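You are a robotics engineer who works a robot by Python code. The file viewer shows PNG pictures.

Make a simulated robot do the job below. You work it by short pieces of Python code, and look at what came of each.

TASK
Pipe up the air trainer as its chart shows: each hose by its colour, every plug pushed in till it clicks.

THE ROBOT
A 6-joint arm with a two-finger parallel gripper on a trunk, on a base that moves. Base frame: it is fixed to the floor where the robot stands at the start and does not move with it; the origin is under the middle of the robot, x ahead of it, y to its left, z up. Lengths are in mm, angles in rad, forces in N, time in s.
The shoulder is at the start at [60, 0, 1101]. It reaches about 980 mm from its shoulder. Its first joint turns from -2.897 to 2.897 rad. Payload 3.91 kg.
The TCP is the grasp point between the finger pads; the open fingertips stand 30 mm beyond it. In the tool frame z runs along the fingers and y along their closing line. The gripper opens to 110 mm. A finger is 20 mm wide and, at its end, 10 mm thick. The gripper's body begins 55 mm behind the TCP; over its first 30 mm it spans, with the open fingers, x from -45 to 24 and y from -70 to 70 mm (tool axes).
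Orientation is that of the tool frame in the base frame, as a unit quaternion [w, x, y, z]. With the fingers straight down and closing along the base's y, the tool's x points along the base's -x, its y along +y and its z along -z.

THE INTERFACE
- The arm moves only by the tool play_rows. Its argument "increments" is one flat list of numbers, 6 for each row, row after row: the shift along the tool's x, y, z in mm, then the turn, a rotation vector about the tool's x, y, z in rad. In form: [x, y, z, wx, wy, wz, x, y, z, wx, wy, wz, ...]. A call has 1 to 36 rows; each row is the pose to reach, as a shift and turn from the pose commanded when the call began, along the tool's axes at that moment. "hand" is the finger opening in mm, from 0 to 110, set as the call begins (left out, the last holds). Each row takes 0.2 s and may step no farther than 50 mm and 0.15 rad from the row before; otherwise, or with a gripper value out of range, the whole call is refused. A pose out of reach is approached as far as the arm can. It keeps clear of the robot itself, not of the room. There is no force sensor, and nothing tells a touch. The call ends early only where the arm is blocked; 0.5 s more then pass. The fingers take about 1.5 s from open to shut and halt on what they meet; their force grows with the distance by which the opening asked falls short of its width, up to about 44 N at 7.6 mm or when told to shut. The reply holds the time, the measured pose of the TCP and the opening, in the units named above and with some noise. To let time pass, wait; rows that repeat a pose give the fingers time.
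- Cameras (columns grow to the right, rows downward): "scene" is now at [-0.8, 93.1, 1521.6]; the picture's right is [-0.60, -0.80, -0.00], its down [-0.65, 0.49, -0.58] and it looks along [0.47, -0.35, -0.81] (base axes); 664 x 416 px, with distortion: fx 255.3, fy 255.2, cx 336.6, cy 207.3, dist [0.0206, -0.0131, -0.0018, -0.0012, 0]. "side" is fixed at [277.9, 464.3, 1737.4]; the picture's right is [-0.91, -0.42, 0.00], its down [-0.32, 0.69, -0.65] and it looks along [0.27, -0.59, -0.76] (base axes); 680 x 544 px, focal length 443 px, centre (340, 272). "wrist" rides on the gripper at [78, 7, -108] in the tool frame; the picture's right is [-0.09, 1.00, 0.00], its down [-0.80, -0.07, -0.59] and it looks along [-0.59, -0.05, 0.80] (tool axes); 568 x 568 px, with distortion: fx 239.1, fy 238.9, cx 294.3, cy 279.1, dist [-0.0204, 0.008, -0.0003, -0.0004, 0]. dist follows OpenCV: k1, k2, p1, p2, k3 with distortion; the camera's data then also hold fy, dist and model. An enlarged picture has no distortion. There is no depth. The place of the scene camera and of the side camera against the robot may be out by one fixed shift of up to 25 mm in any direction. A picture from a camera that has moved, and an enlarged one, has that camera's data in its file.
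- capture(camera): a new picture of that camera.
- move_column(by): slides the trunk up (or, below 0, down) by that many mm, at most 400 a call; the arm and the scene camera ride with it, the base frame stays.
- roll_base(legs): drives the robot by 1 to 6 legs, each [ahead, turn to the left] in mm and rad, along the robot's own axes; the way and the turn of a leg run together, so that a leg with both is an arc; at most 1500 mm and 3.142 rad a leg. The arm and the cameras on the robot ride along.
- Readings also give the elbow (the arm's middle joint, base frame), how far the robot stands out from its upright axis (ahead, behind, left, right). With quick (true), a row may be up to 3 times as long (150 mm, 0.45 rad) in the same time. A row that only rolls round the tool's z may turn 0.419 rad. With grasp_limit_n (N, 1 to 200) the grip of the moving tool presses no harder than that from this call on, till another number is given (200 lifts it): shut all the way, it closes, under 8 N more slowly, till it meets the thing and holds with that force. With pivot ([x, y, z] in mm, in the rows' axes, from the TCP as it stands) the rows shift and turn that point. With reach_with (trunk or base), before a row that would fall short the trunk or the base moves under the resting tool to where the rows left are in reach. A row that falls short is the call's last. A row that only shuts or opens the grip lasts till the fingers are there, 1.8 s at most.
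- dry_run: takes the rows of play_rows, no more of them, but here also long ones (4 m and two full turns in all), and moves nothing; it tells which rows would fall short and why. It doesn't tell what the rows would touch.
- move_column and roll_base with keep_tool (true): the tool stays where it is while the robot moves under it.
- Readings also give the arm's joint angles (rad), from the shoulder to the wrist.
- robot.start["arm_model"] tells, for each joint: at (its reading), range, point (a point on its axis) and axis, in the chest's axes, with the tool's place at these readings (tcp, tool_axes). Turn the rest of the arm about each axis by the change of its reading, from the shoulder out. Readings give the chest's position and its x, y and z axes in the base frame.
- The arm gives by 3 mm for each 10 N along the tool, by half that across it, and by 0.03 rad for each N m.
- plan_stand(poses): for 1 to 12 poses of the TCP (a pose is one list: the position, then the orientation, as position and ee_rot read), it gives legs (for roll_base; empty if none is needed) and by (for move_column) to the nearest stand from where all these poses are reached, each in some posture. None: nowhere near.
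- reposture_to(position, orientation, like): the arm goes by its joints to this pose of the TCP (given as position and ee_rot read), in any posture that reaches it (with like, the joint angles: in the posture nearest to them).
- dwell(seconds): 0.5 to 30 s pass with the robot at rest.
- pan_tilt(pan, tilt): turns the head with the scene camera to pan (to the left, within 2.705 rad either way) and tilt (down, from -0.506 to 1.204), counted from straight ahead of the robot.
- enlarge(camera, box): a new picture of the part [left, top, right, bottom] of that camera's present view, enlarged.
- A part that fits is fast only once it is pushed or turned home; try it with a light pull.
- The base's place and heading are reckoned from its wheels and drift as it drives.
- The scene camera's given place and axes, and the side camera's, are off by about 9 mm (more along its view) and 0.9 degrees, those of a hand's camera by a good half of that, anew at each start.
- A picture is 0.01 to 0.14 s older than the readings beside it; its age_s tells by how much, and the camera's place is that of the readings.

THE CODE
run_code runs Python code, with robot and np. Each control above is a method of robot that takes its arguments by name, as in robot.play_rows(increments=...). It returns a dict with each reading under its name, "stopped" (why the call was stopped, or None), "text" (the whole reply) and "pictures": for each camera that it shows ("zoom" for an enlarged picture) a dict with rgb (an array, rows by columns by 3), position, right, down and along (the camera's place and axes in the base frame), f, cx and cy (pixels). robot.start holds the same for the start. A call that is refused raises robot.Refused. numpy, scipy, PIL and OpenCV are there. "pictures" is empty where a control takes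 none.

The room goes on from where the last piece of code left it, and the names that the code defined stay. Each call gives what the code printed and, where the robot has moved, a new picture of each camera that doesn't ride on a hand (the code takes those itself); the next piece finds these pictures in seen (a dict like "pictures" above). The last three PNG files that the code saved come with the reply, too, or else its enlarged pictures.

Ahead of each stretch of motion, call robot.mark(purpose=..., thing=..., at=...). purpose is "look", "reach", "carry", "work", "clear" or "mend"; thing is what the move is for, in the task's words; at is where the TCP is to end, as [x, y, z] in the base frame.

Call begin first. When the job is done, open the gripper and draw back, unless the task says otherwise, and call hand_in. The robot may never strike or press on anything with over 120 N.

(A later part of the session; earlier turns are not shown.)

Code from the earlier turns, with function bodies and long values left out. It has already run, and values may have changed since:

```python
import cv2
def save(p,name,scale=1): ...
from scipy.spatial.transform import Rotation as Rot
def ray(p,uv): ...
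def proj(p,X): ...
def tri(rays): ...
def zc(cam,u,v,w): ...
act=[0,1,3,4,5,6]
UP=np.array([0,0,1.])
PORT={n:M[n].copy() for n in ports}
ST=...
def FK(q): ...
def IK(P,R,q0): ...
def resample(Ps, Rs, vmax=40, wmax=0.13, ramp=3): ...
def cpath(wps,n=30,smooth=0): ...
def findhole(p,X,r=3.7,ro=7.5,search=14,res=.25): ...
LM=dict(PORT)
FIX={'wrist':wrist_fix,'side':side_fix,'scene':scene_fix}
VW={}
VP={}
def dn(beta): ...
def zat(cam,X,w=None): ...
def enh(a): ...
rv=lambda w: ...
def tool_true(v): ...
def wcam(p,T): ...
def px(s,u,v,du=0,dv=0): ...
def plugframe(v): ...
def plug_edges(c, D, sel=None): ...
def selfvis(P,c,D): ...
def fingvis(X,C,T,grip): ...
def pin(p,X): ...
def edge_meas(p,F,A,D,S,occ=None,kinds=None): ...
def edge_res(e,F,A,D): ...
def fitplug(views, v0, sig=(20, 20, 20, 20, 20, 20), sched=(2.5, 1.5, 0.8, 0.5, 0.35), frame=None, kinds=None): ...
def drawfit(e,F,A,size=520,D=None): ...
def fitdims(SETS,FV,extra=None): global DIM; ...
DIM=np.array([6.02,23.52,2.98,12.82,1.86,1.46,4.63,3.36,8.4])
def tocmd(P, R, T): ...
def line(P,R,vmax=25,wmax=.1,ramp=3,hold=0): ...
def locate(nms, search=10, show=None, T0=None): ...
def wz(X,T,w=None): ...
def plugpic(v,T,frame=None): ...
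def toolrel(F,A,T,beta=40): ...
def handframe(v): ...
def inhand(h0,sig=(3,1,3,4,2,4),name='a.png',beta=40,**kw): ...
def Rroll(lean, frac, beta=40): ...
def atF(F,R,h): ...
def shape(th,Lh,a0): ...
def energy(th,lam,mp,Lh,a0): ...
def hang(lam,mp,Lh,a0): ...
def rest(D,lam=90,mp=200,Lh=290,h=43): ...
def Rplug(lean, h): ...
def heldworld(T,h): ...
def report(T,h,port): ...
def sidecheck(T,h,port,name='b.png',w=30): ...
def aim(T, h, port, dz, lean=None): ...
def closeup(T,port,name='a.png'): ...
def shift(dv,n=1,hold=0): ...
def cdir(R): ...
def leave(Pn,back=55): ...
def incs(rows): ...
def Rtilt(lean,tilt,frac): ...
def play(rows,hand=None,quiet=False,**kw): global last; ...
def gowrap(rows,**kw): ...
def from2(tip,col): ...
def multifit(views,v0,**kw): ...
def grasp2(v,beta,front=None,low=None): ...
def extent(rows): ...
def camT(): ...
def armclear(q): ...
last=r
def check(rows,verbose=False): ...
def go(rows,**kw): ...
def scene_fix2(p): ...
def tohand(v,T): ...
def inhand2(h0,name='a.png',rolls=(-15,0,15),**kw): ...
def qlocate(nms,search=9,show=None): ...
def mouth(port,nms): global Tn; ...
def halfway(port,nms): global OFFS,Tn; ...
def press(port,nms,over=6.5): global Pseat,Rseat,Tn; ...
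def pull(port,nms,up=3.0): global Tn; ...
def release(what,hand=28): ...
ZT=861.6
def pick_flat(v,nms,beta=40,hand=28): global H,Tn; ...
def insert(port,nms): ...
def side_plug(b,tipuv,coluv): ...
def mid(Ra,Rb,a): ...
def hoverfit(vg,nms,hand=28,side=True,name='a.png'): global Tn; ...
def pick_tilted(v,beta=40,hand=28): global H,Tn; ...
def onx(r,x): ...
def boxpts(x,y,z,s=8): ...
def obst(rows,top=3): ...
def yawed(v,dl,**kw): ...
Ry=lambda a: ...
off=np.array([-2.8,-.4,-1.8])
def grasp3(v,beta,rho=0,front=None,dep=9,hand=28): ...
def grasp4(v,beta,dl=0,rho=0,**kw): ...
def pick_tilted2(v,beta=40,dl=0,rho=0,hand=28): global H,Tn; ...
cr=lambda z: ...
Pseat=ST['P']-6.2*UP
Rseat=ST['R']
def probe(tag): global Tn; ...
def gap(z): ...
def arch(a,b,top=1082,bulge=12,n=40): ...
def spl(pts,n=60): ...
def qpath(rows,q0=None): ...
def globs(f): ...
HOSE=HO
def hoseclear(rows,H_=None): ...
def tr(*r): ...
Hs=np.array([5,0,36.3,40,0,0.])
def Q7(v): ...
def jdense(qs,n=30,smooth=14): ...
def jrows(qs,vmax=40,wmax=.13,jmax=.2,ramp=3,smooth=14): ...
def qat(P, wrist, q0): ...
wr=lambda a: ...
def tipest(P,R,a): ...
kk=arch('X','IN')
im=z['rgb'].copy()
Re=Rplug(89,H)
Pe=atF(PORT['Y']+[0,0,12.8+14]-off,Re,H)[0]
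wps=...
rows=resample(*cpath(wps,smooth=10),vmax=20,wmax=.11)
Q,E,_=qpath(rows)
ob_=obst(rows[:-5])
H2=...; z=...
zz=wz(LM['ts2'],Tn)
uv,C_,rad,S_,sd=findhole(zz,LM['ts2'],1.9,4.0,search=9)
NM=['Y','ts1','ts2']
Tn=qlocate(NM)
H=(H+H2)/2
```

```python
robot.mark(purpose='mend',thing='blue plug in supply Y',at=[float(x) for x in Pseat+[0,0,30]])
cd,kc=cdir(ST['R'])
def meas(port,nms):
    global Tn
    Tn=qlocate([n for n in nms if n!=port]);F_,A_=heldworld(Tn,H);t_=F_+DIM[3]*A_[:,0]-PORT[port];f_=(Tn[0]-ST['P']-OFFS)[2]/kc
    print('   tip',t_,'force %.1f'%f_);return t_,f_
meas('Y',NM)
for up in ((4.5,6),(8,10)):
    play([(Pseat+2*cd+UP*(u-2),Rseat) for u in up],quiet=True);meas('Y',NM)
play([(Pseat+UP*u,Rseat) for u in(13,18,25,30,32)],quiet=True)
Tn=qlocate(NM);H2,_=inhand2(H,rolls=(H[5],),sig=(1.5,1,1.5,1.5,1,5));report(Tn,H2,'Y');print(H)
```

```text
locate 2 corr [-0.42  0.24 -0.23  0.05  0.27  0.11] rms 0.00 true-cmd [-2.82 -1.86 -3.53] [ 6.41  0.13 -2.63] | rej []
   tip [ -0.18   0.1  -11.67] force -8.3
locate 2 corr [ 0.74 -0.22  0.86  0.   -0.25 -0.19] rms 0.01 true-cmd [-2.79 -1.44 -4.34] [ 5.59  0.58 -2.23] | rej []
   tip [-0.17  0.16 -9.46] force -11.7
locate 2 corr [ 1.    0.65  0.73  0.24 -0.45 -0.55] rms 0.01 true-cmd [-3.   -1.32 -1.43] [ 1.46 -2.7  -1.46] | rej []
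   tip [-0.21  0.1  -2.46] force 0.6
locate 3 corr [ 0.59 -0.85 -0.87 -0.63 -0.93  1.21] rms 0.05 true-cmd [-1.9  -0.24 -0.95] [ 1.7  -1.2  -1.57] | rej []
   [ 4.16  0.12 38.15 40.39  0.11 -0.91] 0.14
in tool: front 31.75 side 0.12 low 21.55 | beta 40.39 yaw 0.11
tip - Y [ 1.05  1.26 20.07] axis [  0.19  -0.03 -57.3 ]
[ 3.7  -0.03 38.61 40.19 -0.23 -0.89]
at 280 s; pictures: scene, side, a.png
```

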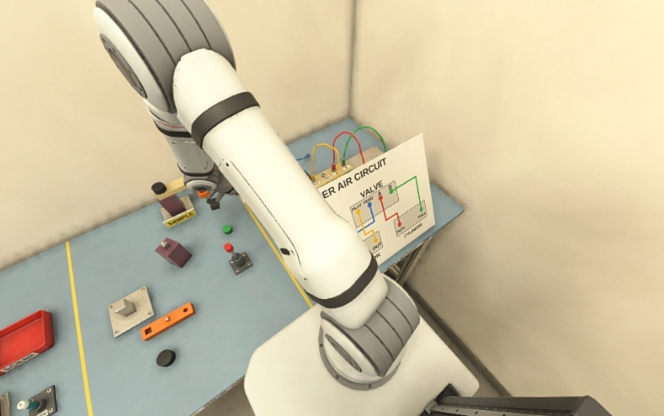

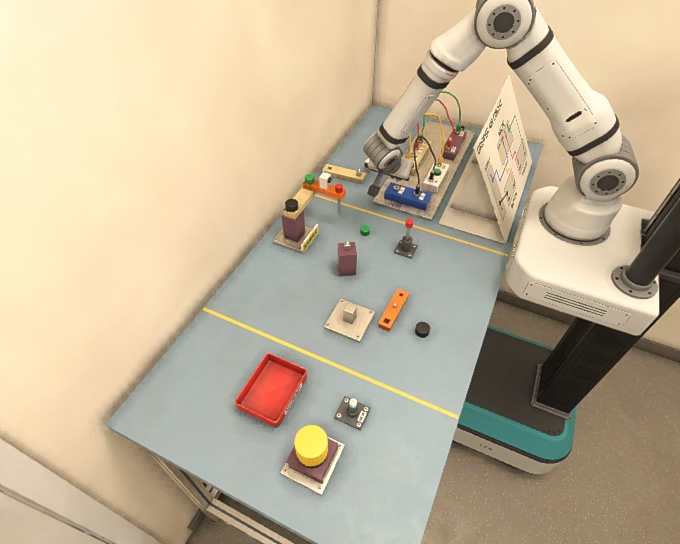

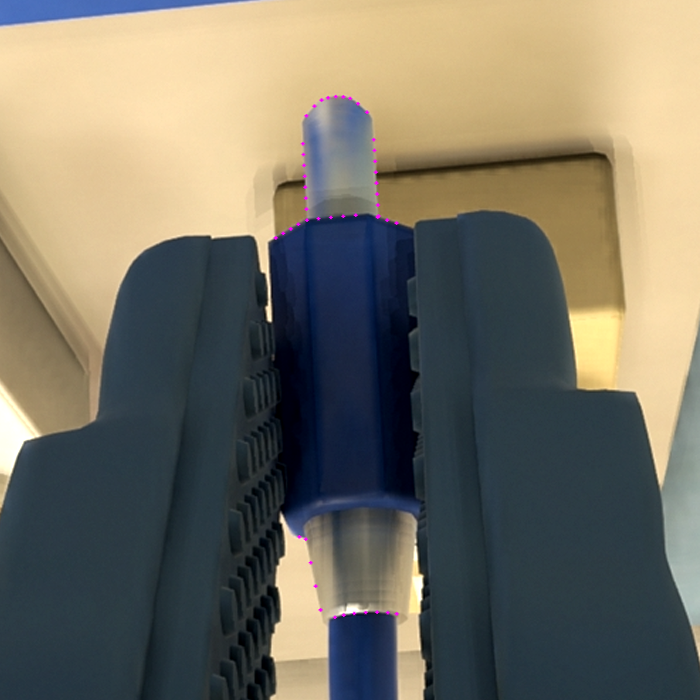

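```python
prev=None
for v in VW:
    if v[0]!='wrist' or v not in VP: continue
    T_=tool_true(v);F_,A_=heldworld(T_,np.array([4.8,0,37,40,0,0]));t_=F_+DIM[3]*A_[:,0]
    n=min(PORT,key=lambda k:np.linalg.norm(PORT[k]-t_));d_=t_-PORT[n]
    if np.hypot(*d_[:2])<6 and d_[2]<8:
        print(v[1],n,d_,'tilt',(A_[:2,0]*57.3),'dz %.2f'%(d_[2]-prev[1]) if prev and prev[0]==n else '');prev=(n,d_[2])
```

```text
7 B [1.77 2.65 1.34] tilt [ 0.72 -0.75] 
8 B [ 1.35  1.58 -6.99] tilt [ 0.19 -1.13] dz -8.33
9 B [  1.41   1.57 -14.48] tilt [ 0.28 -1.37] dz -7.49
10 B [  1.41   1.62 -14.46] tilt [ 0.41 -1.11] dz 0.02
14 PULL [1.26 1.69 5.51] tilt [0.4  3.56] 
15 PULL [ 0.25  2.2  -2.67] tilt [0.83 3.03] dz -8.18
16 PULL [  0.12   1.97 -11.46] tilt [1.   2.98] dz -8.79
17 PULL [  0.19   2.07 -11.24] tilt [0.73 3.62] dz 0.22
22 PUSH [0.34 1.17 3.9 ] tilt [ 0.71 -0.48] 
23 PUSH [-0.31  2.62 -4.71] tilt [ 0.44 -0.92] dz -8.61
24 PUSH [ -0.11   2.17 -12.73] tilt [ 0.5  -1.33] dz -8.02
25 PUSH [ -0.62   2.64 -12.5 ] tilt [ 0.38 -0.64] dz 0.24
27 A [-1.25 -1.06  4.04] tilt [-0.66 -0.02] 
28 A [-0.98 -1.24 -4.19] tilt [-0.27 -0.3 ] dz -8.23
29 A [ -1.    -1.22 -13.03] tilt [-0.14 -0.25] dz -8.84
30 A [ -0.97  -1.16 -12.98] tilt [-0.04  0.11] dz 0.05
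33 OUT [-0.38  3.77  4.67] tilt [ 0.16 -0.44] 
34 OUT [-0.01  3.18 -5.56] tilt [ 0.14 -0.65] dz -10.23
35 OUT [ -0.02   2.84 -12.96] tilt [ 0.35 -0.99] dz -7.41
36 OUT [ -0.06   2.92 -12.99] tilt [ 0.29 -0.12] dz -0.02
38 PILOT [-1.9  -2.51  6.04] tilt [-1.46 -1.85] 
39 PILOT [-1.7  -2.32 -4.45] tilt [-1.48 -1.85] dz -10.49
40 PILOT [ -1.29  -1.74 -11.11] tilt [-1.54 -2.04] dz -6.66
41 PILOT [ -1.68  -2.29 -11.34] tilt [-1.43 -1.66] dz -0.23
45 IN [-0.14  1.72  4.25] tilt [ 0.38 -0.65] 
46 IN [ 0.04  2.48 -5.16] tilt [-0.14 -1.06] dz -9.41
47 IN [  0.06   1.83 -12.74] tilt [ 0.14 -1.58] dz -7.58
48 IN [ -0.28   2.14 -12.43] tilt [-0.19 -0.84] dz 0.32
49 IN [ -0.07   1.98 -10.09] tilt [-0.31 -0.82] dz 2.33
50 IN [1.29 1.76 4.97] tilt [ 0.16 -1.01] dz 15.06
51 IN [-0.2   1.91 -3.81] tilt [-0.06 -0.71] dz -8.77
52 IN [-0.15  1.86 -6.46] tilt [ 0.08 -0.9 ] dz -2.65
53 IN [-0.16  1.89 -7.78] tilt [ 0.14 -1.04] dz -1.32
54 IN [-0.19  1.91 -9.77] tilt [ 0.13 -1.17] dz -2.00
55 IN [ -0.18   1.94 -12.04] tilt [ 0.11 -0.8 ] dz -2.27
56 IN [ -0.23   1.98 -12.74] tilt [ 0.12 -0.85] dz -0.70
57 IN [ -0.17   1.86 -12.61] tilt [ 0.25 -1.32] dz 0.13
58 IN [ -0.05   1.73 -12.81] tilt [ 0.33 -1.47] dz -0.20
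59 IN [ -0.18   1.92 -12.68] tilt [ 0.01 -0.62] dz 0.12
60 IN [ -0.21   1.96 -12.46] tilt [-0.04 -0.26] dz 0.22
61 IN [ -0.24   1.97 -11.81] tilt [-0.14 -0.27] dz 0.65
64 IN [0.45 1.04 4.  ] tilt [-0.05 -2.44] dz 15.81
65 IN [-0.1  1.2 -5.3] tilt [ 0.19 -2.91] dz -9.30
66 IN [ -0.06   1.09 -12.88] tilt [ 0.4  -3.17] dz -7.58
67 IN [ -0.07   1.11 -12.87] tilt [ 0.09 -2.43] dz 0.02
69 X [ 0.12 -1.34  3.37] tilt [0.58 0.05] 
70 X [-0.28 -1.81 -6.83] tilt [ 0.41 -0.11] dz -10.19
71 X [ -0.33  -1.87 -13.46] tilt [ 0.55 -0.41] dz -6.63
72 X [ -0.33  -1.84 -13.49] tilt [0.47 0.32] dz -0.03
76 Y [0.24 1.64 4.18] tilt [0.39 0.13] 
77 Y [-0.04  2.08 -5.05] tilt [ 0.13 -0.62] dz -9.23
78 Y [ -0.02   1.83 -12.33] tilt [ 0.18 -0.89] dz -7.28
79 Y [ -0.06   1.93 -11.35] tilt [-0.01 -0.11] dz 0.98
80 Y [ -0.07   1.93 -11.14] tilt [ 0.   -0.15] dz 0.20
81 Y [-0.05  2.   -8.93] tilt [-0.02 -0.2 ] dz 2.21
82 Y [-0.1   1.94 -1.94] tilt [ 0.16 -0.43] dz 6.99
at 280 s; pictures: none, as the robot has not moved
```

```python
H=H2.copy();H[:3]+=.45*dn(H[3])[1]
e=mouth('Y',NM)
if np.hypot(*e[:2])<2:
    e=halfway('Y',NM);print('force %.1f'%((Tn[0]-ST['P']-OFFS)[2]/kc))
    cd,kc=cdir(ST['R']);Pseat=ST['P']-6.2*UP;Rseat=ST['R']
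    for v in ([3.7*UP-.3*cd],[1.5*UP-1*cd],[-2*cd],[-3.5*cd],[-5*cd,-6.5*cd]):
        play([(Pseat+x,Rseat) for x in v],quiet=True);print('cmd',v[-1][2].round(1));t1,f1=meas('Y',NM)
    closeup(Tn,'Y','b.png')
    play([(Pseat+v,Rseat) for v in(-2.5*cd,1*cd,3*cd)],quiet=True);t2,f2=meas('Y',NM);closeup(Tn,'Y','c.png');t2,f2=meas('Y',NM)
```

```text
locate 3 corr [ 1.05 -0.61 -0.35  0.07 -1.02  1.34] rms 0.13 true-cmd [-2.53 -0.57 -1.75] [ 1.6  -5.13 -1.4 ] | rej []
tip - Y [-0.44 -0.34  3.2 ] axis [  0.23  -0.01 -57.3 ]
locate 2 corr [ 1.24 -0.36  0.09 -0.1  -0.28  0.25] rms 0.01 true-cmd [-2.46 -0.16 -0.81] [-8.28 -3.44 -2.07] | rej []
tip - Y [-0.02 -0.03 -5.34] axis [ -0.1   -0.57 -57.3 ]
force 4.0
cmd 3.4
locate 2 corr [ 0.   -0.47 -0.41 -0.16 -0.04  0.26] rms 0.01 true-cmd [-2.65  0.01  0.67] [-8.44 -6.07 -0.87] | rej []
   tip [-0.07  0.04 -6.65] force 10.2
cmd 0.5
locate 2 corr [ 1.14 -0.47  0.67 -0.07  0.2   0.53] rms 0.01 true-cmd [-2.65  0.27  2.34] [-10.6   -6.37  -0.97] | rej []
   tip [-0.06 -0.02 -7.84] force 17.3
cmd -2.0
locate 2 corr [ 1.23  0.48 -0.95  0.05 -0.66 -0.08] rms 0.01 true-cmd [-2.71  0.35  1.59] [-5.64 -7.19  0.93] | rej []
   tip [ -0.06  -0.03 -11.2 ] force 14.1
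cmd -3.5
locate 2 corr [ 0.45 -0.52 -0.59 -0.18  0.13  0.65] rms 0.01 true-cmd [-2.76  0.99  2.29] [-7.09 -8.16  1.42] | rej []
   tip [ -0.07   0.07 -11.96] force 17.1
cmd -6.5
locate 2 corr [0.69 0.13 0.35 0.06 0.27 0.34] rms 0.01 true-cmd [-2.66  1.8   4.53] [-5.96 -7.14  0.79] | rej []
   tip [ -0.05  -0.   -12.75] force 26.5
locate 2 corr [ 0.56 -0.13 -0.62 -0.09 -0.88 -0.41] rms 0.01 true-cmd [-2.5  -1.61 -4.78] [ 3.89 -2.17 -0.98] | rej []
   tip [ -0.07   0.   -12.77] force -12.8
locate 2 corr [ 0.56 -0.13 -0.62 -0.09 -0.89 -0.41] rms 0.01 true-cmd [-2.5  -1.61 -4.78] [ 3.89 -2.17 -0.98] | rej []
   tip [ -0.07   0.   -12.77] force -12.8
at 286 s; pictures: scene, side, a.png, b.png, c.png
```

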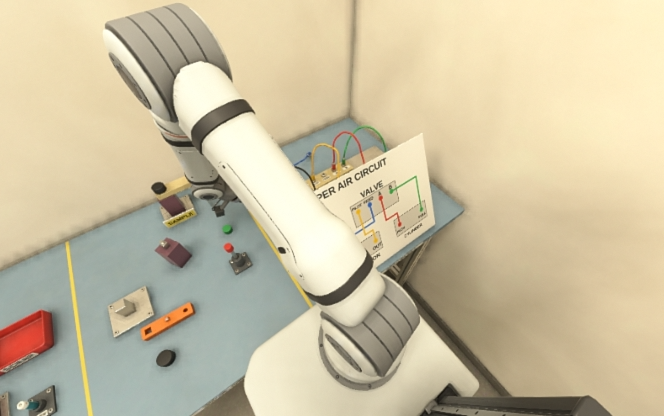

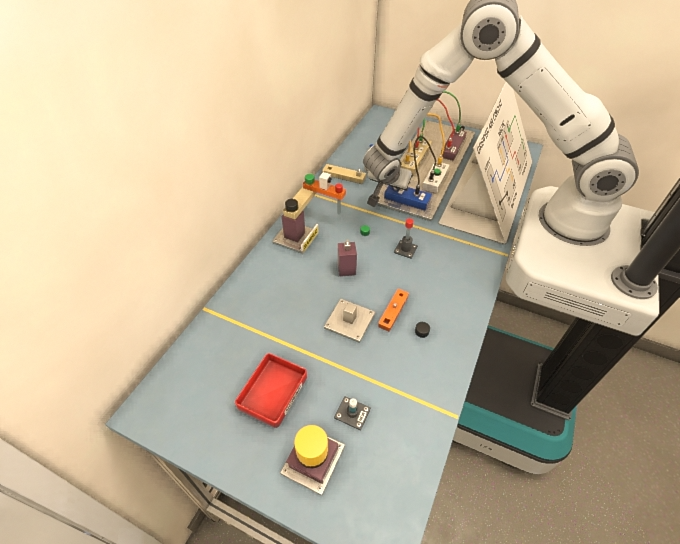

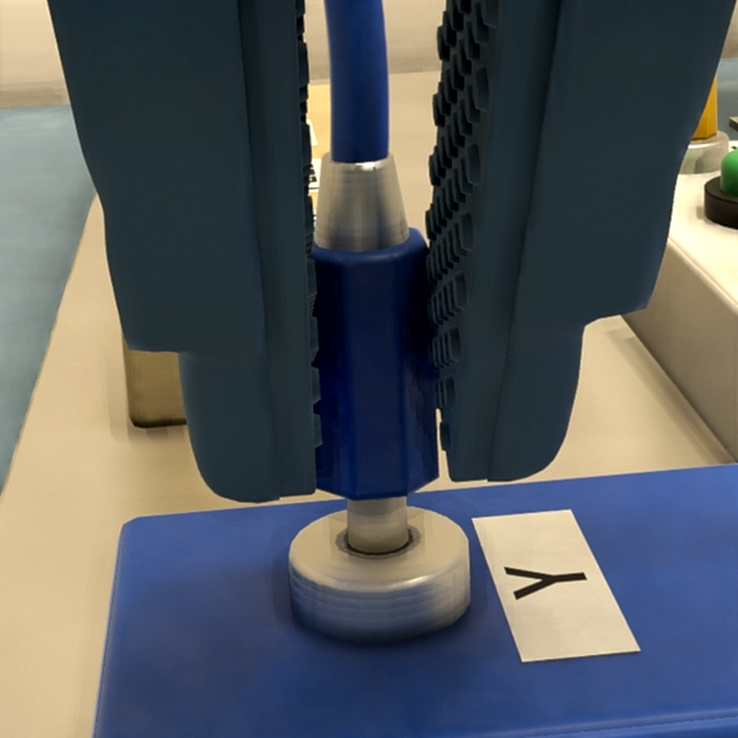

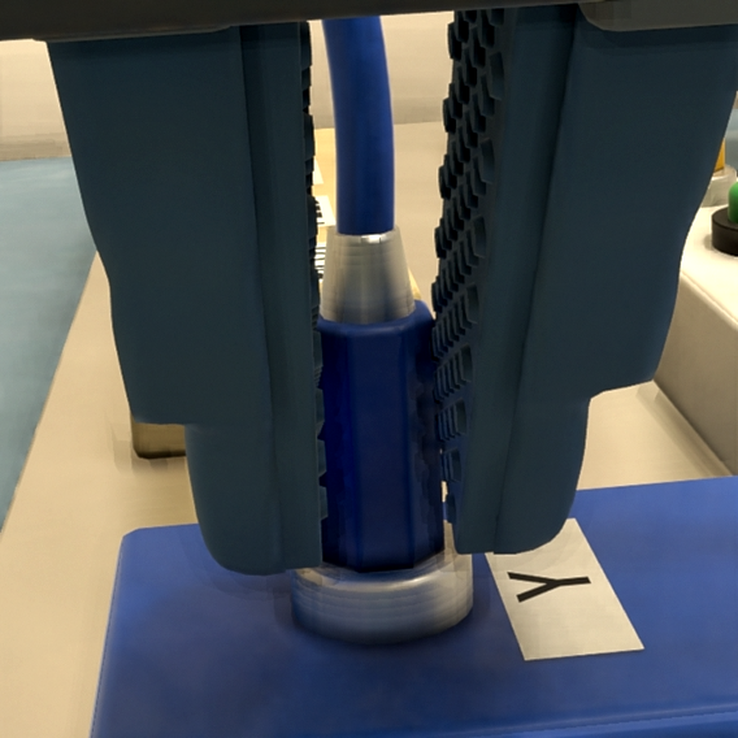

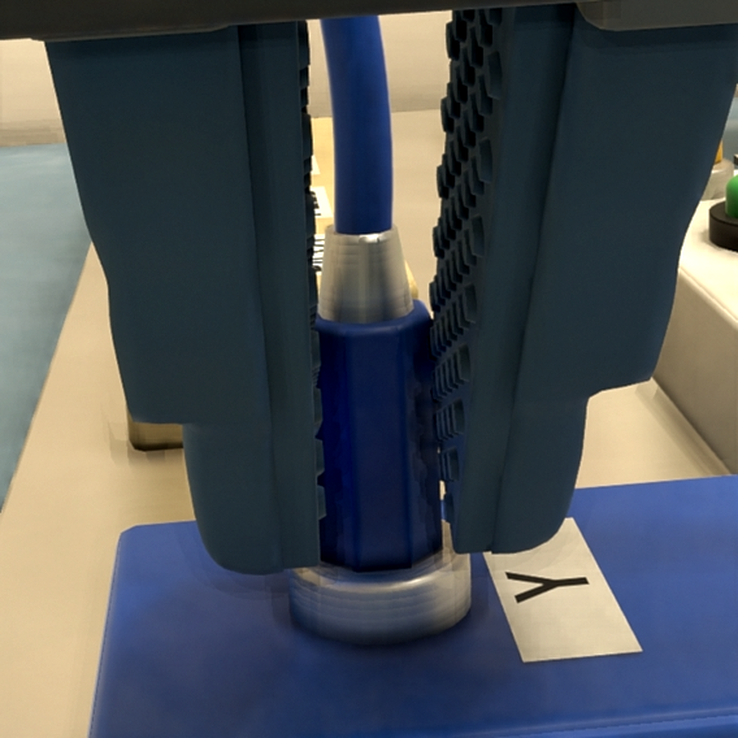

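```python
robot.mark(purpose='work',thing='blue plug in supply Y, light pull',at=[float(x) for x in Pseat])
play([(Pseat+4.0*cd,Rseat),(Pseat+4.8*cd,Rseat)],quiet=True);t3,f3=meas('Y',NM);closeup(Tn,'Y','c.png')
```

```text
locate 2 corr [ 1.18 -1.79 -1.21 -0.51 -1.06  0.29] rms 0.02 true-cmd [-2.5  -2.13 -4.54] [ 3.24 -2.18 -1.13] | rej []
   tip [ -0.06   0.02 -10.72] force -11.8
at 287 s; pictures: scene, side, c.png
```

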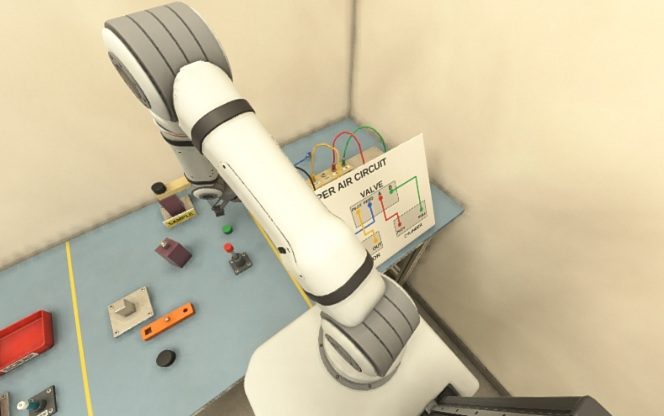

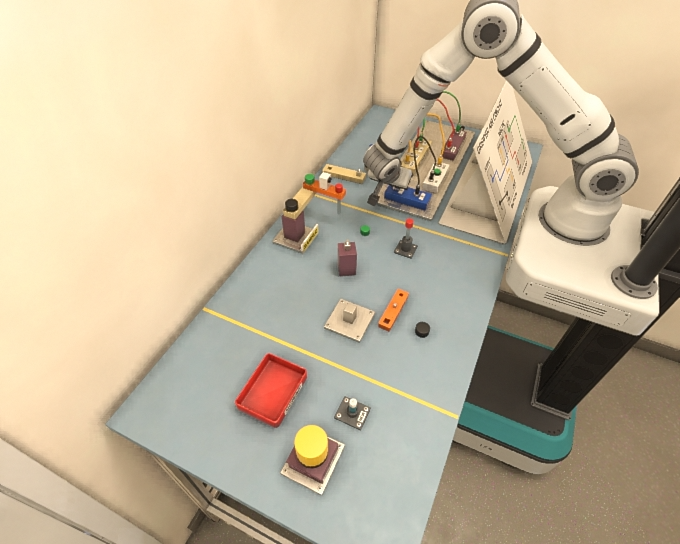

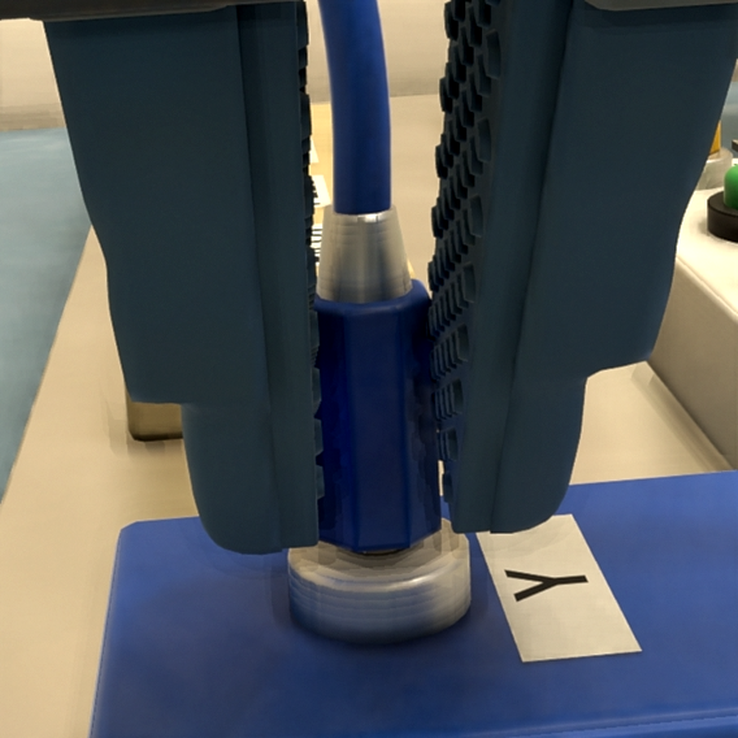

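```python
robot.mark(purpose='mend',thing='blue plug in supply Y',at=[float(x) for x in Pseat+[0,0,32]])
play([(Pseat+UP*u,Rseat) for u in(8,12,18,25,30,32)],quiet=True)
Tn=qlocate(NM);H2,_=inhand2(H,rolls=(H[5],),sig=(1.5,1,1.5,1.5,1,5));H=H2.copy();H[:3]+=.45*dn(H[3])[1];report(Tn,H,'Y')
def insert2(port,nms,up=2.85):
    e=mouth(port,nms)
    if np.hypot(*e[:2])>2.5: print('off at the mouth');return False
    e=halfway(port,nms)
    if e[2]>-3.4 or np.hypot(*e[:2])>1.0: print('entry doubtful');return False
    t1,zp=press(port,nms)
    if t1[2]>-12.1: print('not home');return False
    t2,zq=pull(port,nms,up);print('moved %.2f'%(t2[2]-t1[2]));return zp,zq
out=insert2('Y',NM)
```

```text
locate 3 corr [ 0.52  0.21 -0.47  0.16 -0.54  0.87] rms 0.08 true-cmd [-2.88 -0.58 -1.74] [-0.58 -4.07 -0.02] | rej []
   [ 4.33  0.18 38.02 41.06  0.29 -1.11] 0.15
in tool: front 31.51 side 0.18 low 21.71 | beta 41.06 yaw 0.29
tip - Y [-0.27  0.27 19.34] axis [  0.13   0.55 -57.3 ]
locate 3 corr [ 0.35  0.08  0.83 -0.3   0.15 -0.14] rms 0.07 true-cmd [-2.79 -0.48 -1.68] [ 1.2   0.79 -1.55] | rej []
tip - Y [-0.17  0.18  4.03] axis [ -0.28   0.1  -57.3 ]
locate 2 corr [ 1.4  -0.22 -0.17 -0.07  0.41  1.06] rms 0.02 true-cmd [-2.75 -0.1   0.77] [-4.92 -1.14 -2.46] | rej []
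tip - Y [ 0.1   0.11 -3.92] axis [  0.11  -0.35 -57.3 ]
locate 2 corr [ 1.61  0.45 -0.22  0.1  -0.53 -0.1 ] rms 0.01 true-cmd [-2.9   1.97  4.52] [-5.65 -4.2  -0.98] | rej []
tip - Y [  0.08   0.09 -12.85] axis [  0.29  -0.39 -57.3 ]
press force about 26 N
locate 2 corr [ 1.21 -0.47 -0.96 -0.19 -0.27  0.59] rms 0.01 true-cmd [-2.83 -1.25 -4.56] [ 2.72 -0.43 -0.83] | rej []
tip - Y [  0.05   0.2  -12.77] axis [  0.07   0.09 -57.3 ]
pull force about 12 N
moved 0.09
at 293 s; pictures: scene, side, a.png, b.png, c.png
```

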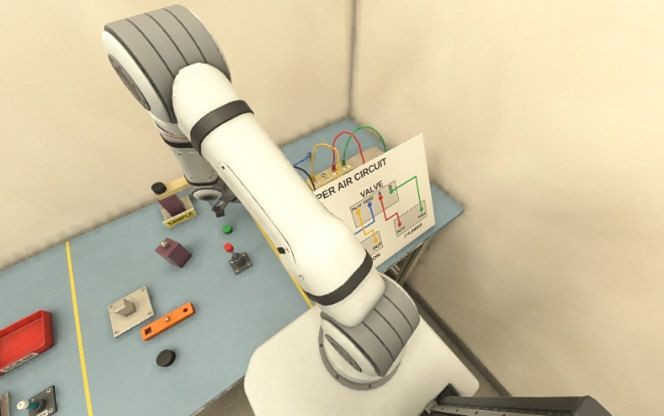

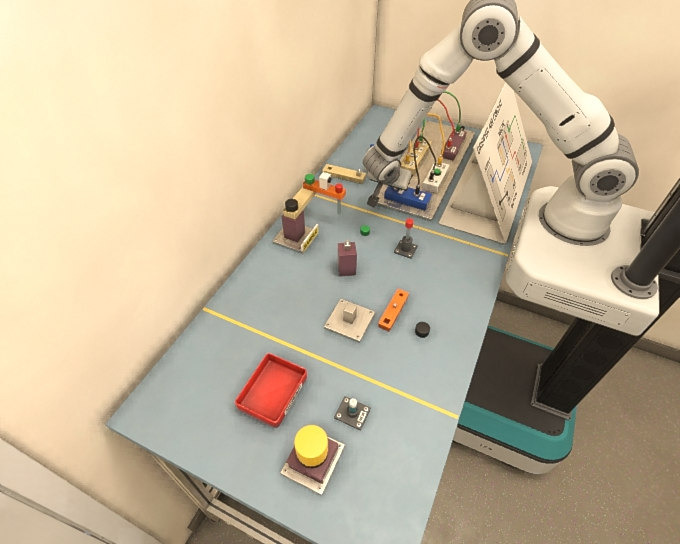

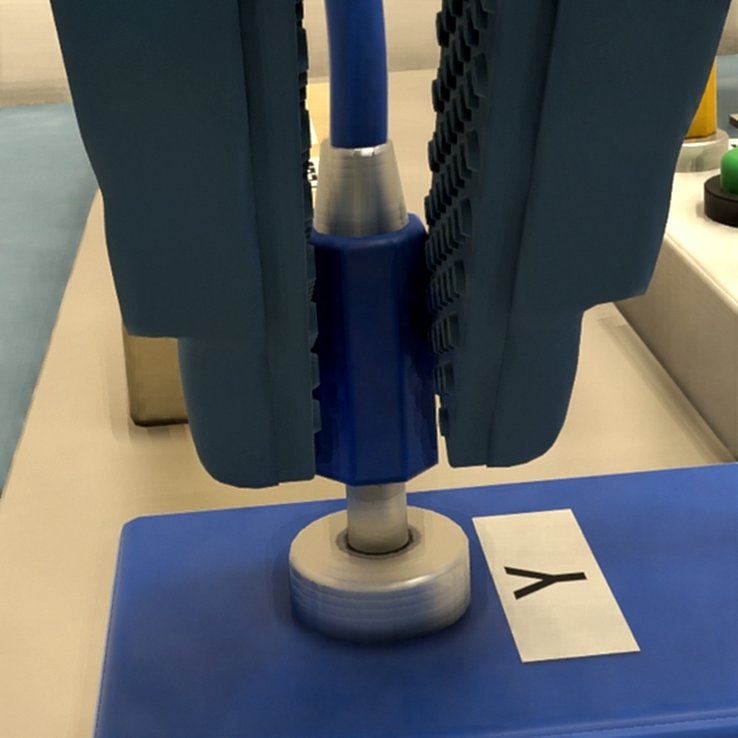

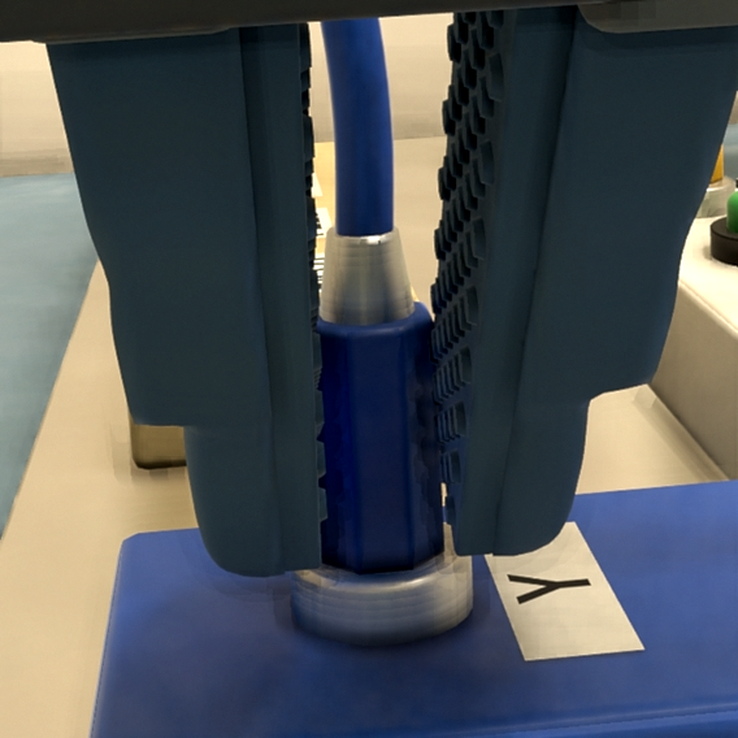

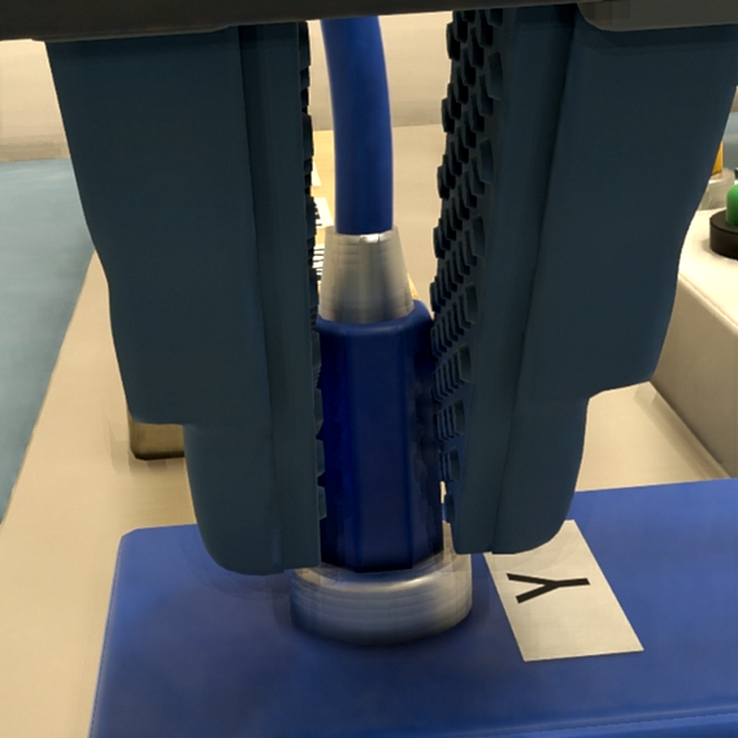

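```python
t_,f_=meas('Y',NM)
zs=FIX['side'](zat('side',np.array([750,-745,878.]),50));zc2=FIX['scene'](zat('scene',np.array([750,-745,878.]),50));zw=wz(np.array([750,-745,878.]),Tn,100)
save(enh(zs['rgb']),'a.png');save(enh(zw['rgb']),'b.png');save(enh(zc2['rgb']),'c.png')
```

```text
locate 2 corr [ 1.21 -0.47 -0.96 -0.19 -0.28  0.59] rms 0.01 true-cmd [-2.83 -1.25 -4.56] [ 2.72 -0.44 -0.84] | rej []
   tip [  0.05   0.2  -12.77] force -12.2
at 293 s; pictures: a.png, b.png, c.png
```

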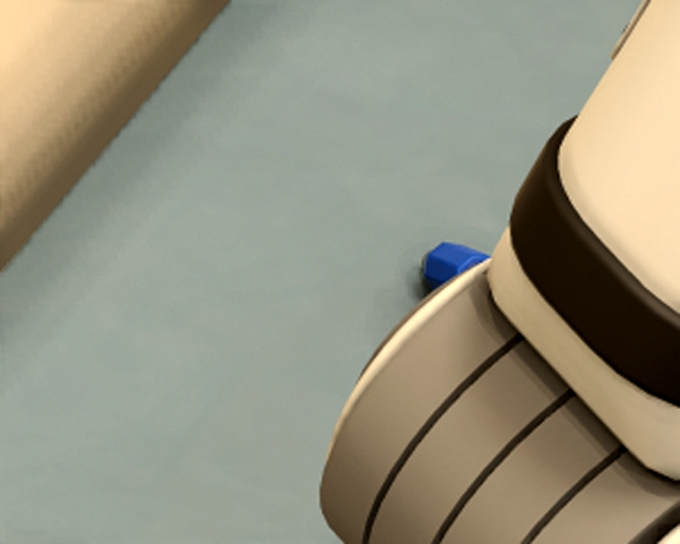

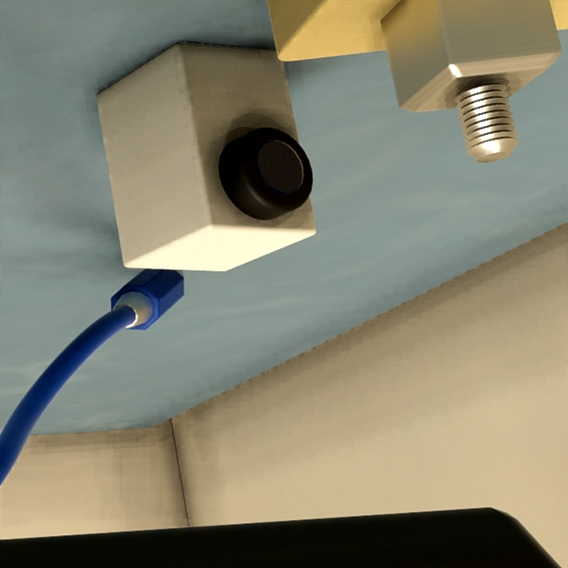

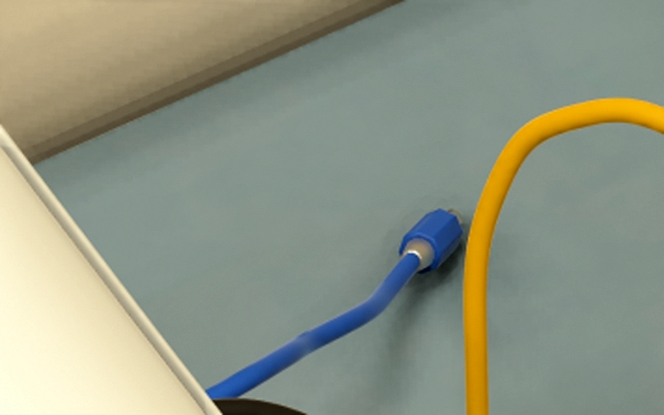

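```python
colb=tri([ray(zc2,(410,260)),ray(zw,(124,317))]);tipb=tri([ray(zc2,(458,214)),ray(zs,(421,265))]);print(colb,tipb)
v0=from2(tipb[0],colb[0]);print(v0)
vk,sd,E,m=multifit([(zc2,None),(zw,None)],v0,sig=(5,5,3,6,6,15),sched=(2,1.5,.8,.5));print(vk,sd,m,'tip z',(vk[:3]+12.8*plugframe(vk)[1][:,0])[2]-ZT)
save(np.hstack([drawfit(E[0],*plugframe(vk)),drawfit(E[1],*plugframe(vk))]),'a.png')
for dl,rho in((0,0),(0,-6),(0,6),(-8,0),(8,0)):
    Pg,Rg,c=grasp4(vk,40,dl,rho);q,e=IK(Pg,Rg,Q7([.4,.95,1.6,2.2,-.3,1.3]));print(dl,rho,'c %.1f'%c,q[act],'%.1f'%e,extent([(Pg,Rg)]),hoseclear([(Pg,Rg)]),obst([(Pg,Rg)],2))
for L in (10,15,20,25,30):
    Re=Rplug(L,Hs);Pe=atF(PORT['FEED'],Re,Hs)[0];q,e=IK(Pe,Re,Q7([.3,1.06,1.29,2.7,-1.4,-.45]));print('FEED',L,q[act],'%.1f'%e,hoseclear([(Pe,Re)]),obst([(Pe,Re)],2))
```

```text
(array([ 712.03, -749.1 ,  882.6 ]), [0.3852608238950375, 0.38526082389485933]) (array([ 743.04, -783.32,  859.76]), [0.39722137712162925, 0.39722137712167627])
length 51.5
[ 733.29 -772.55  866.95  -47.81   26.32    0.  ]
[ 731.1  -770.64  869.04  -48.67   23.94   16.61] [0.08 0.1  0.08 0.21 0.21 0.81] 0.8484467926451922 tip z 2.2491994436793448
0 0 c 5.2 [ 0.34  0.96  1.55  2.37 -0.32  1.22] 0.0 xmax 762 ymin -807 zmin 867 chart 254 {'yellow': (50, 0), 'red': (64, 0), 'green': (93, 0), 'black': (107, 0)} {'cube': 45, 'tanbar': 98}
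0 -6 c 3.1 [ 0.32  0.97  1.52  2.33 -0.4   1.19] 0.0 xmax 767 ymin -796 zmin 865 chart 264 {'yellow': (60, 0), 'red': (71, 0), 'green': (97, 0), 'black': (112, 0)} {'cube': 42, 'tanbar': 92}
0 6 c 3.1 [ 0.36  0.95  1.58  2.43 -0.23  1.23] 0.0 xmax 758 ymin -816 zmin 865 chart 244 {'yellow': (40, 0), 'red': (57, 0), 'green': (84, 0), 'black': (101, 0)} {'cube': 48, 'tanbar': 102}
-8 0 c 5.2 [ 0.32  0.97  1.52  2.35 -0.4   1.37] 0.0 xmax 768 ymin -807 zmin 867 chart 265 {'yellow': (59, 0), 'red': (74, 0), 'green': (98, 0), 'black': (113, 0)} {'cube': 43, 'tanbar': 94}
8 0 c 5.2 [ 0.36  0.95  1.57  2.45 -0.24  1.  ] 0.0 xmax 758 ymin -805 zmin 867 chart 245 {'yellow': (41, 0), 'red': (56, 0), 'green': (84, 0), 'black': (104, 0)} {'cube': 46, 'tanbar': 95}
FEED 10 [ 0.34  1.08  1.22  2.83 -1.47 -0.37] 0.0 {'yellow': (13, 0), 'red': (14, 0), 'green': (57, 0), 'black': (109, 0)} {'cube': 65, 'button': 83}
FEED 15 [ 0.32  1.07  1.26  2.78 -1.44 -0.41] 0.0 {'yellow': (13, 0), 'red': (13, 0), 'green': (57, 0), 'black': (108, 0)} {'cube': 57, 'button': 81}
FEED 20 [ 0.3   1.05  1.29  2.74 -1.4  -0.45] 0.0 {'yellow': (11, 0), 'red': (14, 0), 'green': (57, 0), 'black': (103, 0)} {'cube': 50, 'button': 79}
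FEED 25 [ 0.29  1.03  1.33  2.7  -1.36 -0.49] 0.0 {'yellow': (10, 0), 'red': (15, 0), 'green': (58, 0), 'black': (97, 0)} {'cube': 45, 'tanbar': 77}
FEED 30 [ 0.27  1.02  1.38  2.65 -1.32 -0.52] 0.0 {'yellow': (8, 0), 'red': (17, 0), 'green': (59, 0), 'black': (92, 0)} {'cube': 44, 'tanbar': 66}
at 293 s; pictures: a.png
```

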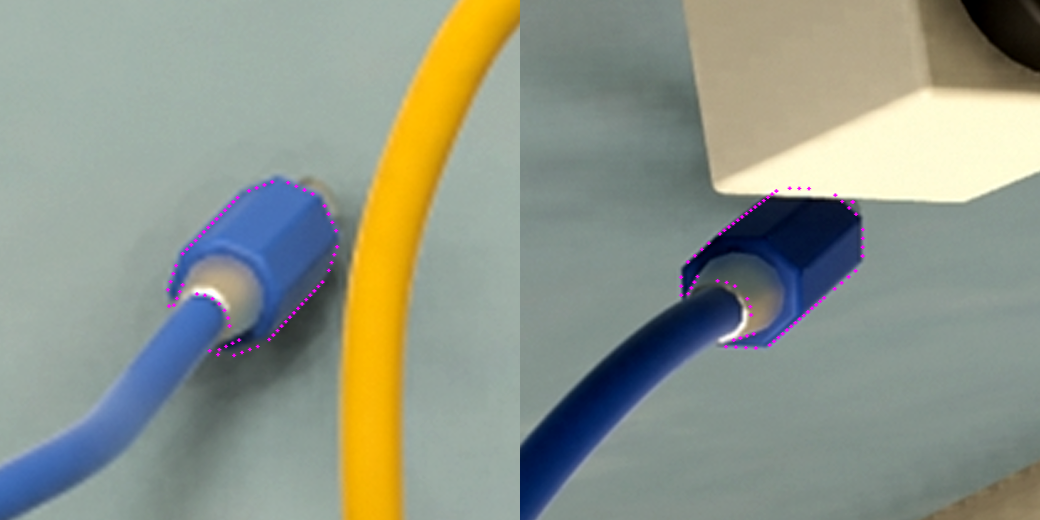

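```python
vk[4]=25.5;vk[2]=868.6
cb=colb[0];dirb=(cb-PORT['Y'])*[1,1,0];dirb/=np.linalg.norm(dirb)
HOSE['blue']=spl([PORT['Y'],PORT['Y']+[0,0,35],PORT['Y']+dirb*10+[0,0,70],PORT['Y']+dirb*55+[0,0,95],PORT['Y']+dirb*120+[0,0,70],PORT['Y']+dirb*185+[0,0,15],cb])[:-8]
Pg,Rg,c=grasp4(vk,40,0,0);Pp=Pg-Rg[:,2]*20+[0,0,30]-off
qe=IK(Pp,Rg,Q7([.34,.96,1.55,2.37,-.32,1.22]))[0]
qa=IK(Pseat,Rseat,ST['q'])[0];qb=IK(Pseat-Rseat[:,2]*55+[0,6,0],Rseat,qa)[0]
qc=qat(np.array([615,-510,1060.]),[-.85,.75,2.62],qb);qd=qat(np.array([690,-640,1050.]),[-.25,.36,2.70],qb)
rows,QQ=jrows([qa,qb,qc,qd],vmax=40,wmax=.13)
keep=ST['P'].copy();ST['P']=Pseat.copy();print(check(rows),obst(rows[3:],4),hoseclear(rows[4:]));ST['P']=keep
sim=[FK(q_)[:2] for q_ in np.linspace(qd,qe,25)];print(qd[act],qe[act]);print(np.array([s_[0] for s_ in sim]).round()[::3]);print(extent(sim),obst(sim),hoseclear(sim))
print(min(min(armclear(q_)) for q_ in np.linspace(qd,qe,25)))
print(last['joint angles'],last['ee_rot'])
```

```text
rows 15 ik err 0.0 max dq 0.07 joint margin 0.30 arm-chart 192 xmax 747 ymin -696 zmin 918 chart 157 q end [ 0.22  0.57  1.8  -0.25  0.36  2.7 ]
True {'sample': 34, 'supply': 83, 'tanbar': 103, 'cube': 108} {'yellow': (85, 10), 'red': (144, 10), 'green': (188, 10), 'black': (62, 4), 'blue': (44, 3)}
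[ 0.22  0.57  1.8  -0.25  0.36  2.7 ] [ 0.34  0.86  1.57  2.57 -0.39  1.02]
[[ 690. -640. 1050.]
 [ 717. -631. 1045.]
 [ 743. -637. 1045.]
 [ 764. -656. 1044.]
 [ 773. -684. 1038.]
 [ 771. -715. 1025.]
 [ 757. -739. 1004.]
 [ 737. -752.  977.]
 [ 715. -749.  948.]]
xmax 807 ymin -803 zmin 917 chart 225 {'cube': 81, 'tanbar': 103, 'supply': 157} {'yellow': (64, 24), 'red': (68, 24), 'green': (96, 24), 'black': (91, 0), 'blue': (48, 24)}
193.87258707184017
[-0.195, 0.78, 0.0, 1.969, -0.983, 0.873, 2.627] [0.244, 0.668, 0.657, -0.25]
at 293 s; pictures: none, as the robot has not moved
```

```python
for Pd,wd in (([660,-650,1065.],[-.25,.36,2.70]),([660,-660,1065.],[-.25,.28,2.75]),([670,-670,1050.],[-.2,.22,2.8]),([680,-690,1030.],[-.1,.2,2.8])):
    qc=qat(np.array([598,-510,1065.]),[-.85,.75,2.62],qb);qd=qat(np.array(Pd),wd,qb)
    rows,QQ=jrows([qa,qb,qc,qd],vmax=40,wmax=.13)
    sim=[FK(q_)[:2] for q_ in np.linspace(qd,qe,25)];print(Pd,obst(rows[3:],2),hoseclear(rows[4:]));print('    ',extent(sim),obst(sim,2),hoseclear(sim))
```

```text
[660, -650, 1065.0] {'sample': 43, 'supply': 88} {'yellow': (71, 10), 'red': (132, 10), 'green': (173, 10), 'black': (46, 5), 'blue': (30, 6)}
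     xmax 795 ymin -803 zmin 917 chart 203 {'cube': 81, 'tanbar': 118} {'yellow': (64, 24), 'red': (68, 24), 'green': (96, 24), 'black': (71, 0), 'blue': (47, 0)}
[660, -660, 1065.0] {'sample': 46, 'supply': 90} {'yellow': (62, 10), 'red': (120, 10), 'green': (161, 10), 'black': (44, 5), 'blue': (29, 5)}
     xmax 788 ymin -803 zmin 917 chart 197 {'cube': 81, 'tanbar': 120} {'yellow': (62, 0), 'red': (68, 24), 'green': (96, 24), 'black': (71, 0), 'blue': (48, 24)}
[670, -670, 1050.0] {'sample': 46, 'supply': 90} {'yellow': (52, 11), 'red': (106, 11), 'green': (146, 11), 'black': (46, 5), 'blue': (31, 5)}
     xmax 785 ymin -803 zmin 917 chart 192 {'cube': 81, 'tanbar': 116} {'yellow': (52, 0), 'red': (68, 24), 'green': (95, 23), 'black': (76, 0), 'blue': (48, 24)}
[680, -690, 1030.0] {'sample': 46, 'cube': 89} {'yellow': (44, 12), 'red': (87, 12), 'green': (123, 12), 'black': (46, 5), 'blue': (30, 4)}
     xmax 785 ymin -803 zmin 917 chart 192 {'cube': 81, 'tanbar': 112} {'yellow': (44, 0), 'red': (67, 23), 'green': (94, 22), 'black': (86, 0), 'blue': (48, 24)}
at 293 s; pictures: none, as the robot has not moved
```

```python
qc=qat(np.array([598,-510,1070.]),[-.85,.75,2.62],qb);qd=qat(np.array([660,-660,1065.]),[-.25,.28,2.75],qb)
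rows,QQ=jrows([qa,qb,qc,qd],vmax=40,wmax=.13)
keep=ST['P'].copy();ST['P']=Pseat.copy();ok=check(rows);ST['P']=keep
def R2q(R): x_,y_,z_,w_=Rot.from_matrix(R).as_quat();return [float(w_),float(x_),float(y_),float(z_)]
if ok:
    release('blue plug in supply Y')
    robot.mark(purpose='reach',thing='second plug of the blue hose',at=[float(x) for x in Pg])
    r=gowrap(rows)
    if r is not None and not r['stopped']:
        try:
            r=robot.reposture_to(position=[float(x) for x in Pp+off],orientation=R2q(Rg),like=[float(x) for x in qe]);last=r
            print(r['text'])
            ST['q']=np.array(r['joint angles']);ST['ch']=np.array(r['chest position']);ST['Rc']=np.array(r['chest axes']).T
            print('meas-target',np.array(r['position'])-(Pp+off),ST['q'][act],qe[act])
        except robot.Refused as ex: print('refused',ex)
```

```text
rows 15 ik err 0.0 max dq 0.07 joint margin 0.25 arm-chart 192 xmax 712 ymin -715 zmin 919 chart 146 q end [ 0.27  0.49  1.91 -0.25  0.28  2.75]
t 297.0 cmd [ 660. -660. 1065.] meas-cmd [-3.  -0.4 -2.3] rot mrad [ 1.37 -1.03  3.28] grip 28.0 q [ 0.28  0.49  1.92 -0.25  0.27  2.74]
clock: 301.2
position: [712.6, -749.1, 946.5]
ee_rot: [0.089, 0.891, -0.403, 0.192]
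grip_width: 28.0
joint angles: [0.337, 0.867, 0.0, 1.573, 2.562, -0.387, 1.026]
elbow: [403.8, -597.3, 1389.1]
trunk travel left (down, up): [-586.0, 24.0]
robot x, y, heading: [25.2, -491.8, 0.007]
stands out: [721.0, 260.0, 263.0, 304.0]
chest position: [31.3, -491.5, 1160.1]
chest axes: [[1.0, 0.0074, -0.0002], [-0.0074, 1.0, 0.0], [0.0002, 0.0, 1.0]]
head pan, tilt: [-0.644, 0.948]
meas-target [ 0.54 -0.1   0.03] [ 0.34  0.87  1.57  2.56 -0.39  1.03] [ 0.34  0.86  1.57  2.57 -0.39  1.02]
at 301 s; pictures: scene, side
```

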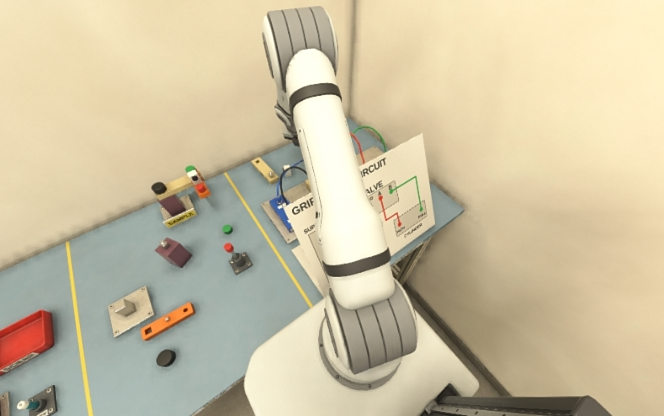

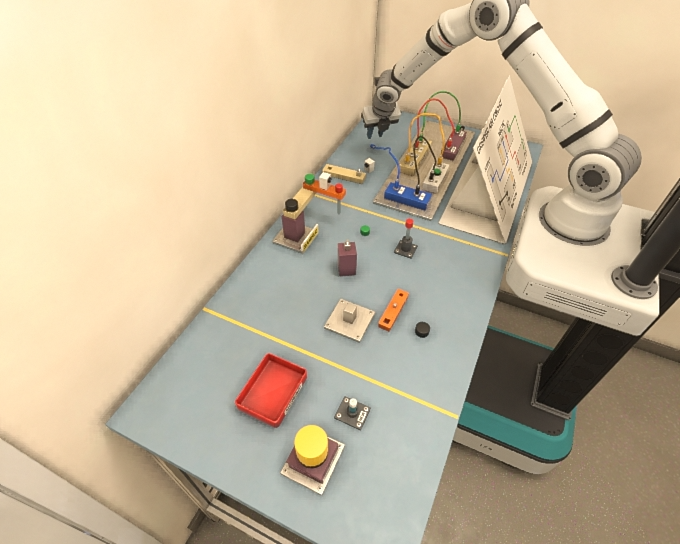

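```python
Tn=camT();ST['P']=Tn[0]-off;ST['R']=Tn[1].copy();print(Tn[0]-np.array(last['position']),Rot.from_matrix(Tn[1]@Rg.T).as_rotvec())
vh=hoverfit(vk,[])
z=FIX['side'](zc('side',405,155,130));save(z['rgb'],'b.png')
for dl,rho in((0,0),(0,-5),(0,5)):
    Pg,Rg,c=grasp4(vh,40,dl,rho);q,e=IK(Pg,Rg,ST['q']);print(dl,rho,'c %.1f'%c,q[act],'%.1f'%e,tohand(vh,(Pg,Rg)))
```

```text
[-1.05  2.82 -0.81] [0. 0. 0.]
[ 731.25 -770.63  868.5   -48.2    24.59  -20.25] [0.03 0.02 0.36 0.07 0.28 2.29] 0.19 tip z 1.6
0 0 c 4.8 [ 0.34  0.96  1.54  2.42 -0.32  1.16] 0.0 [  6.37   0.    35.51  40.     0.   -20.25]
0 -5 c 3.1 [ 0.32  0.97  1.51  2.38 -0.39  1.15] 0.0 [  6.37   0.    35.51  40.     0.   -15.25]
0 5 c 3.1 [ 0.36  0.95  1.57  2.48 -0.25  1.15] 0.0 [ 6.37  0.   35.51 40.    0.   19.75]
at 301 s; pictures: a.png, b.png
```

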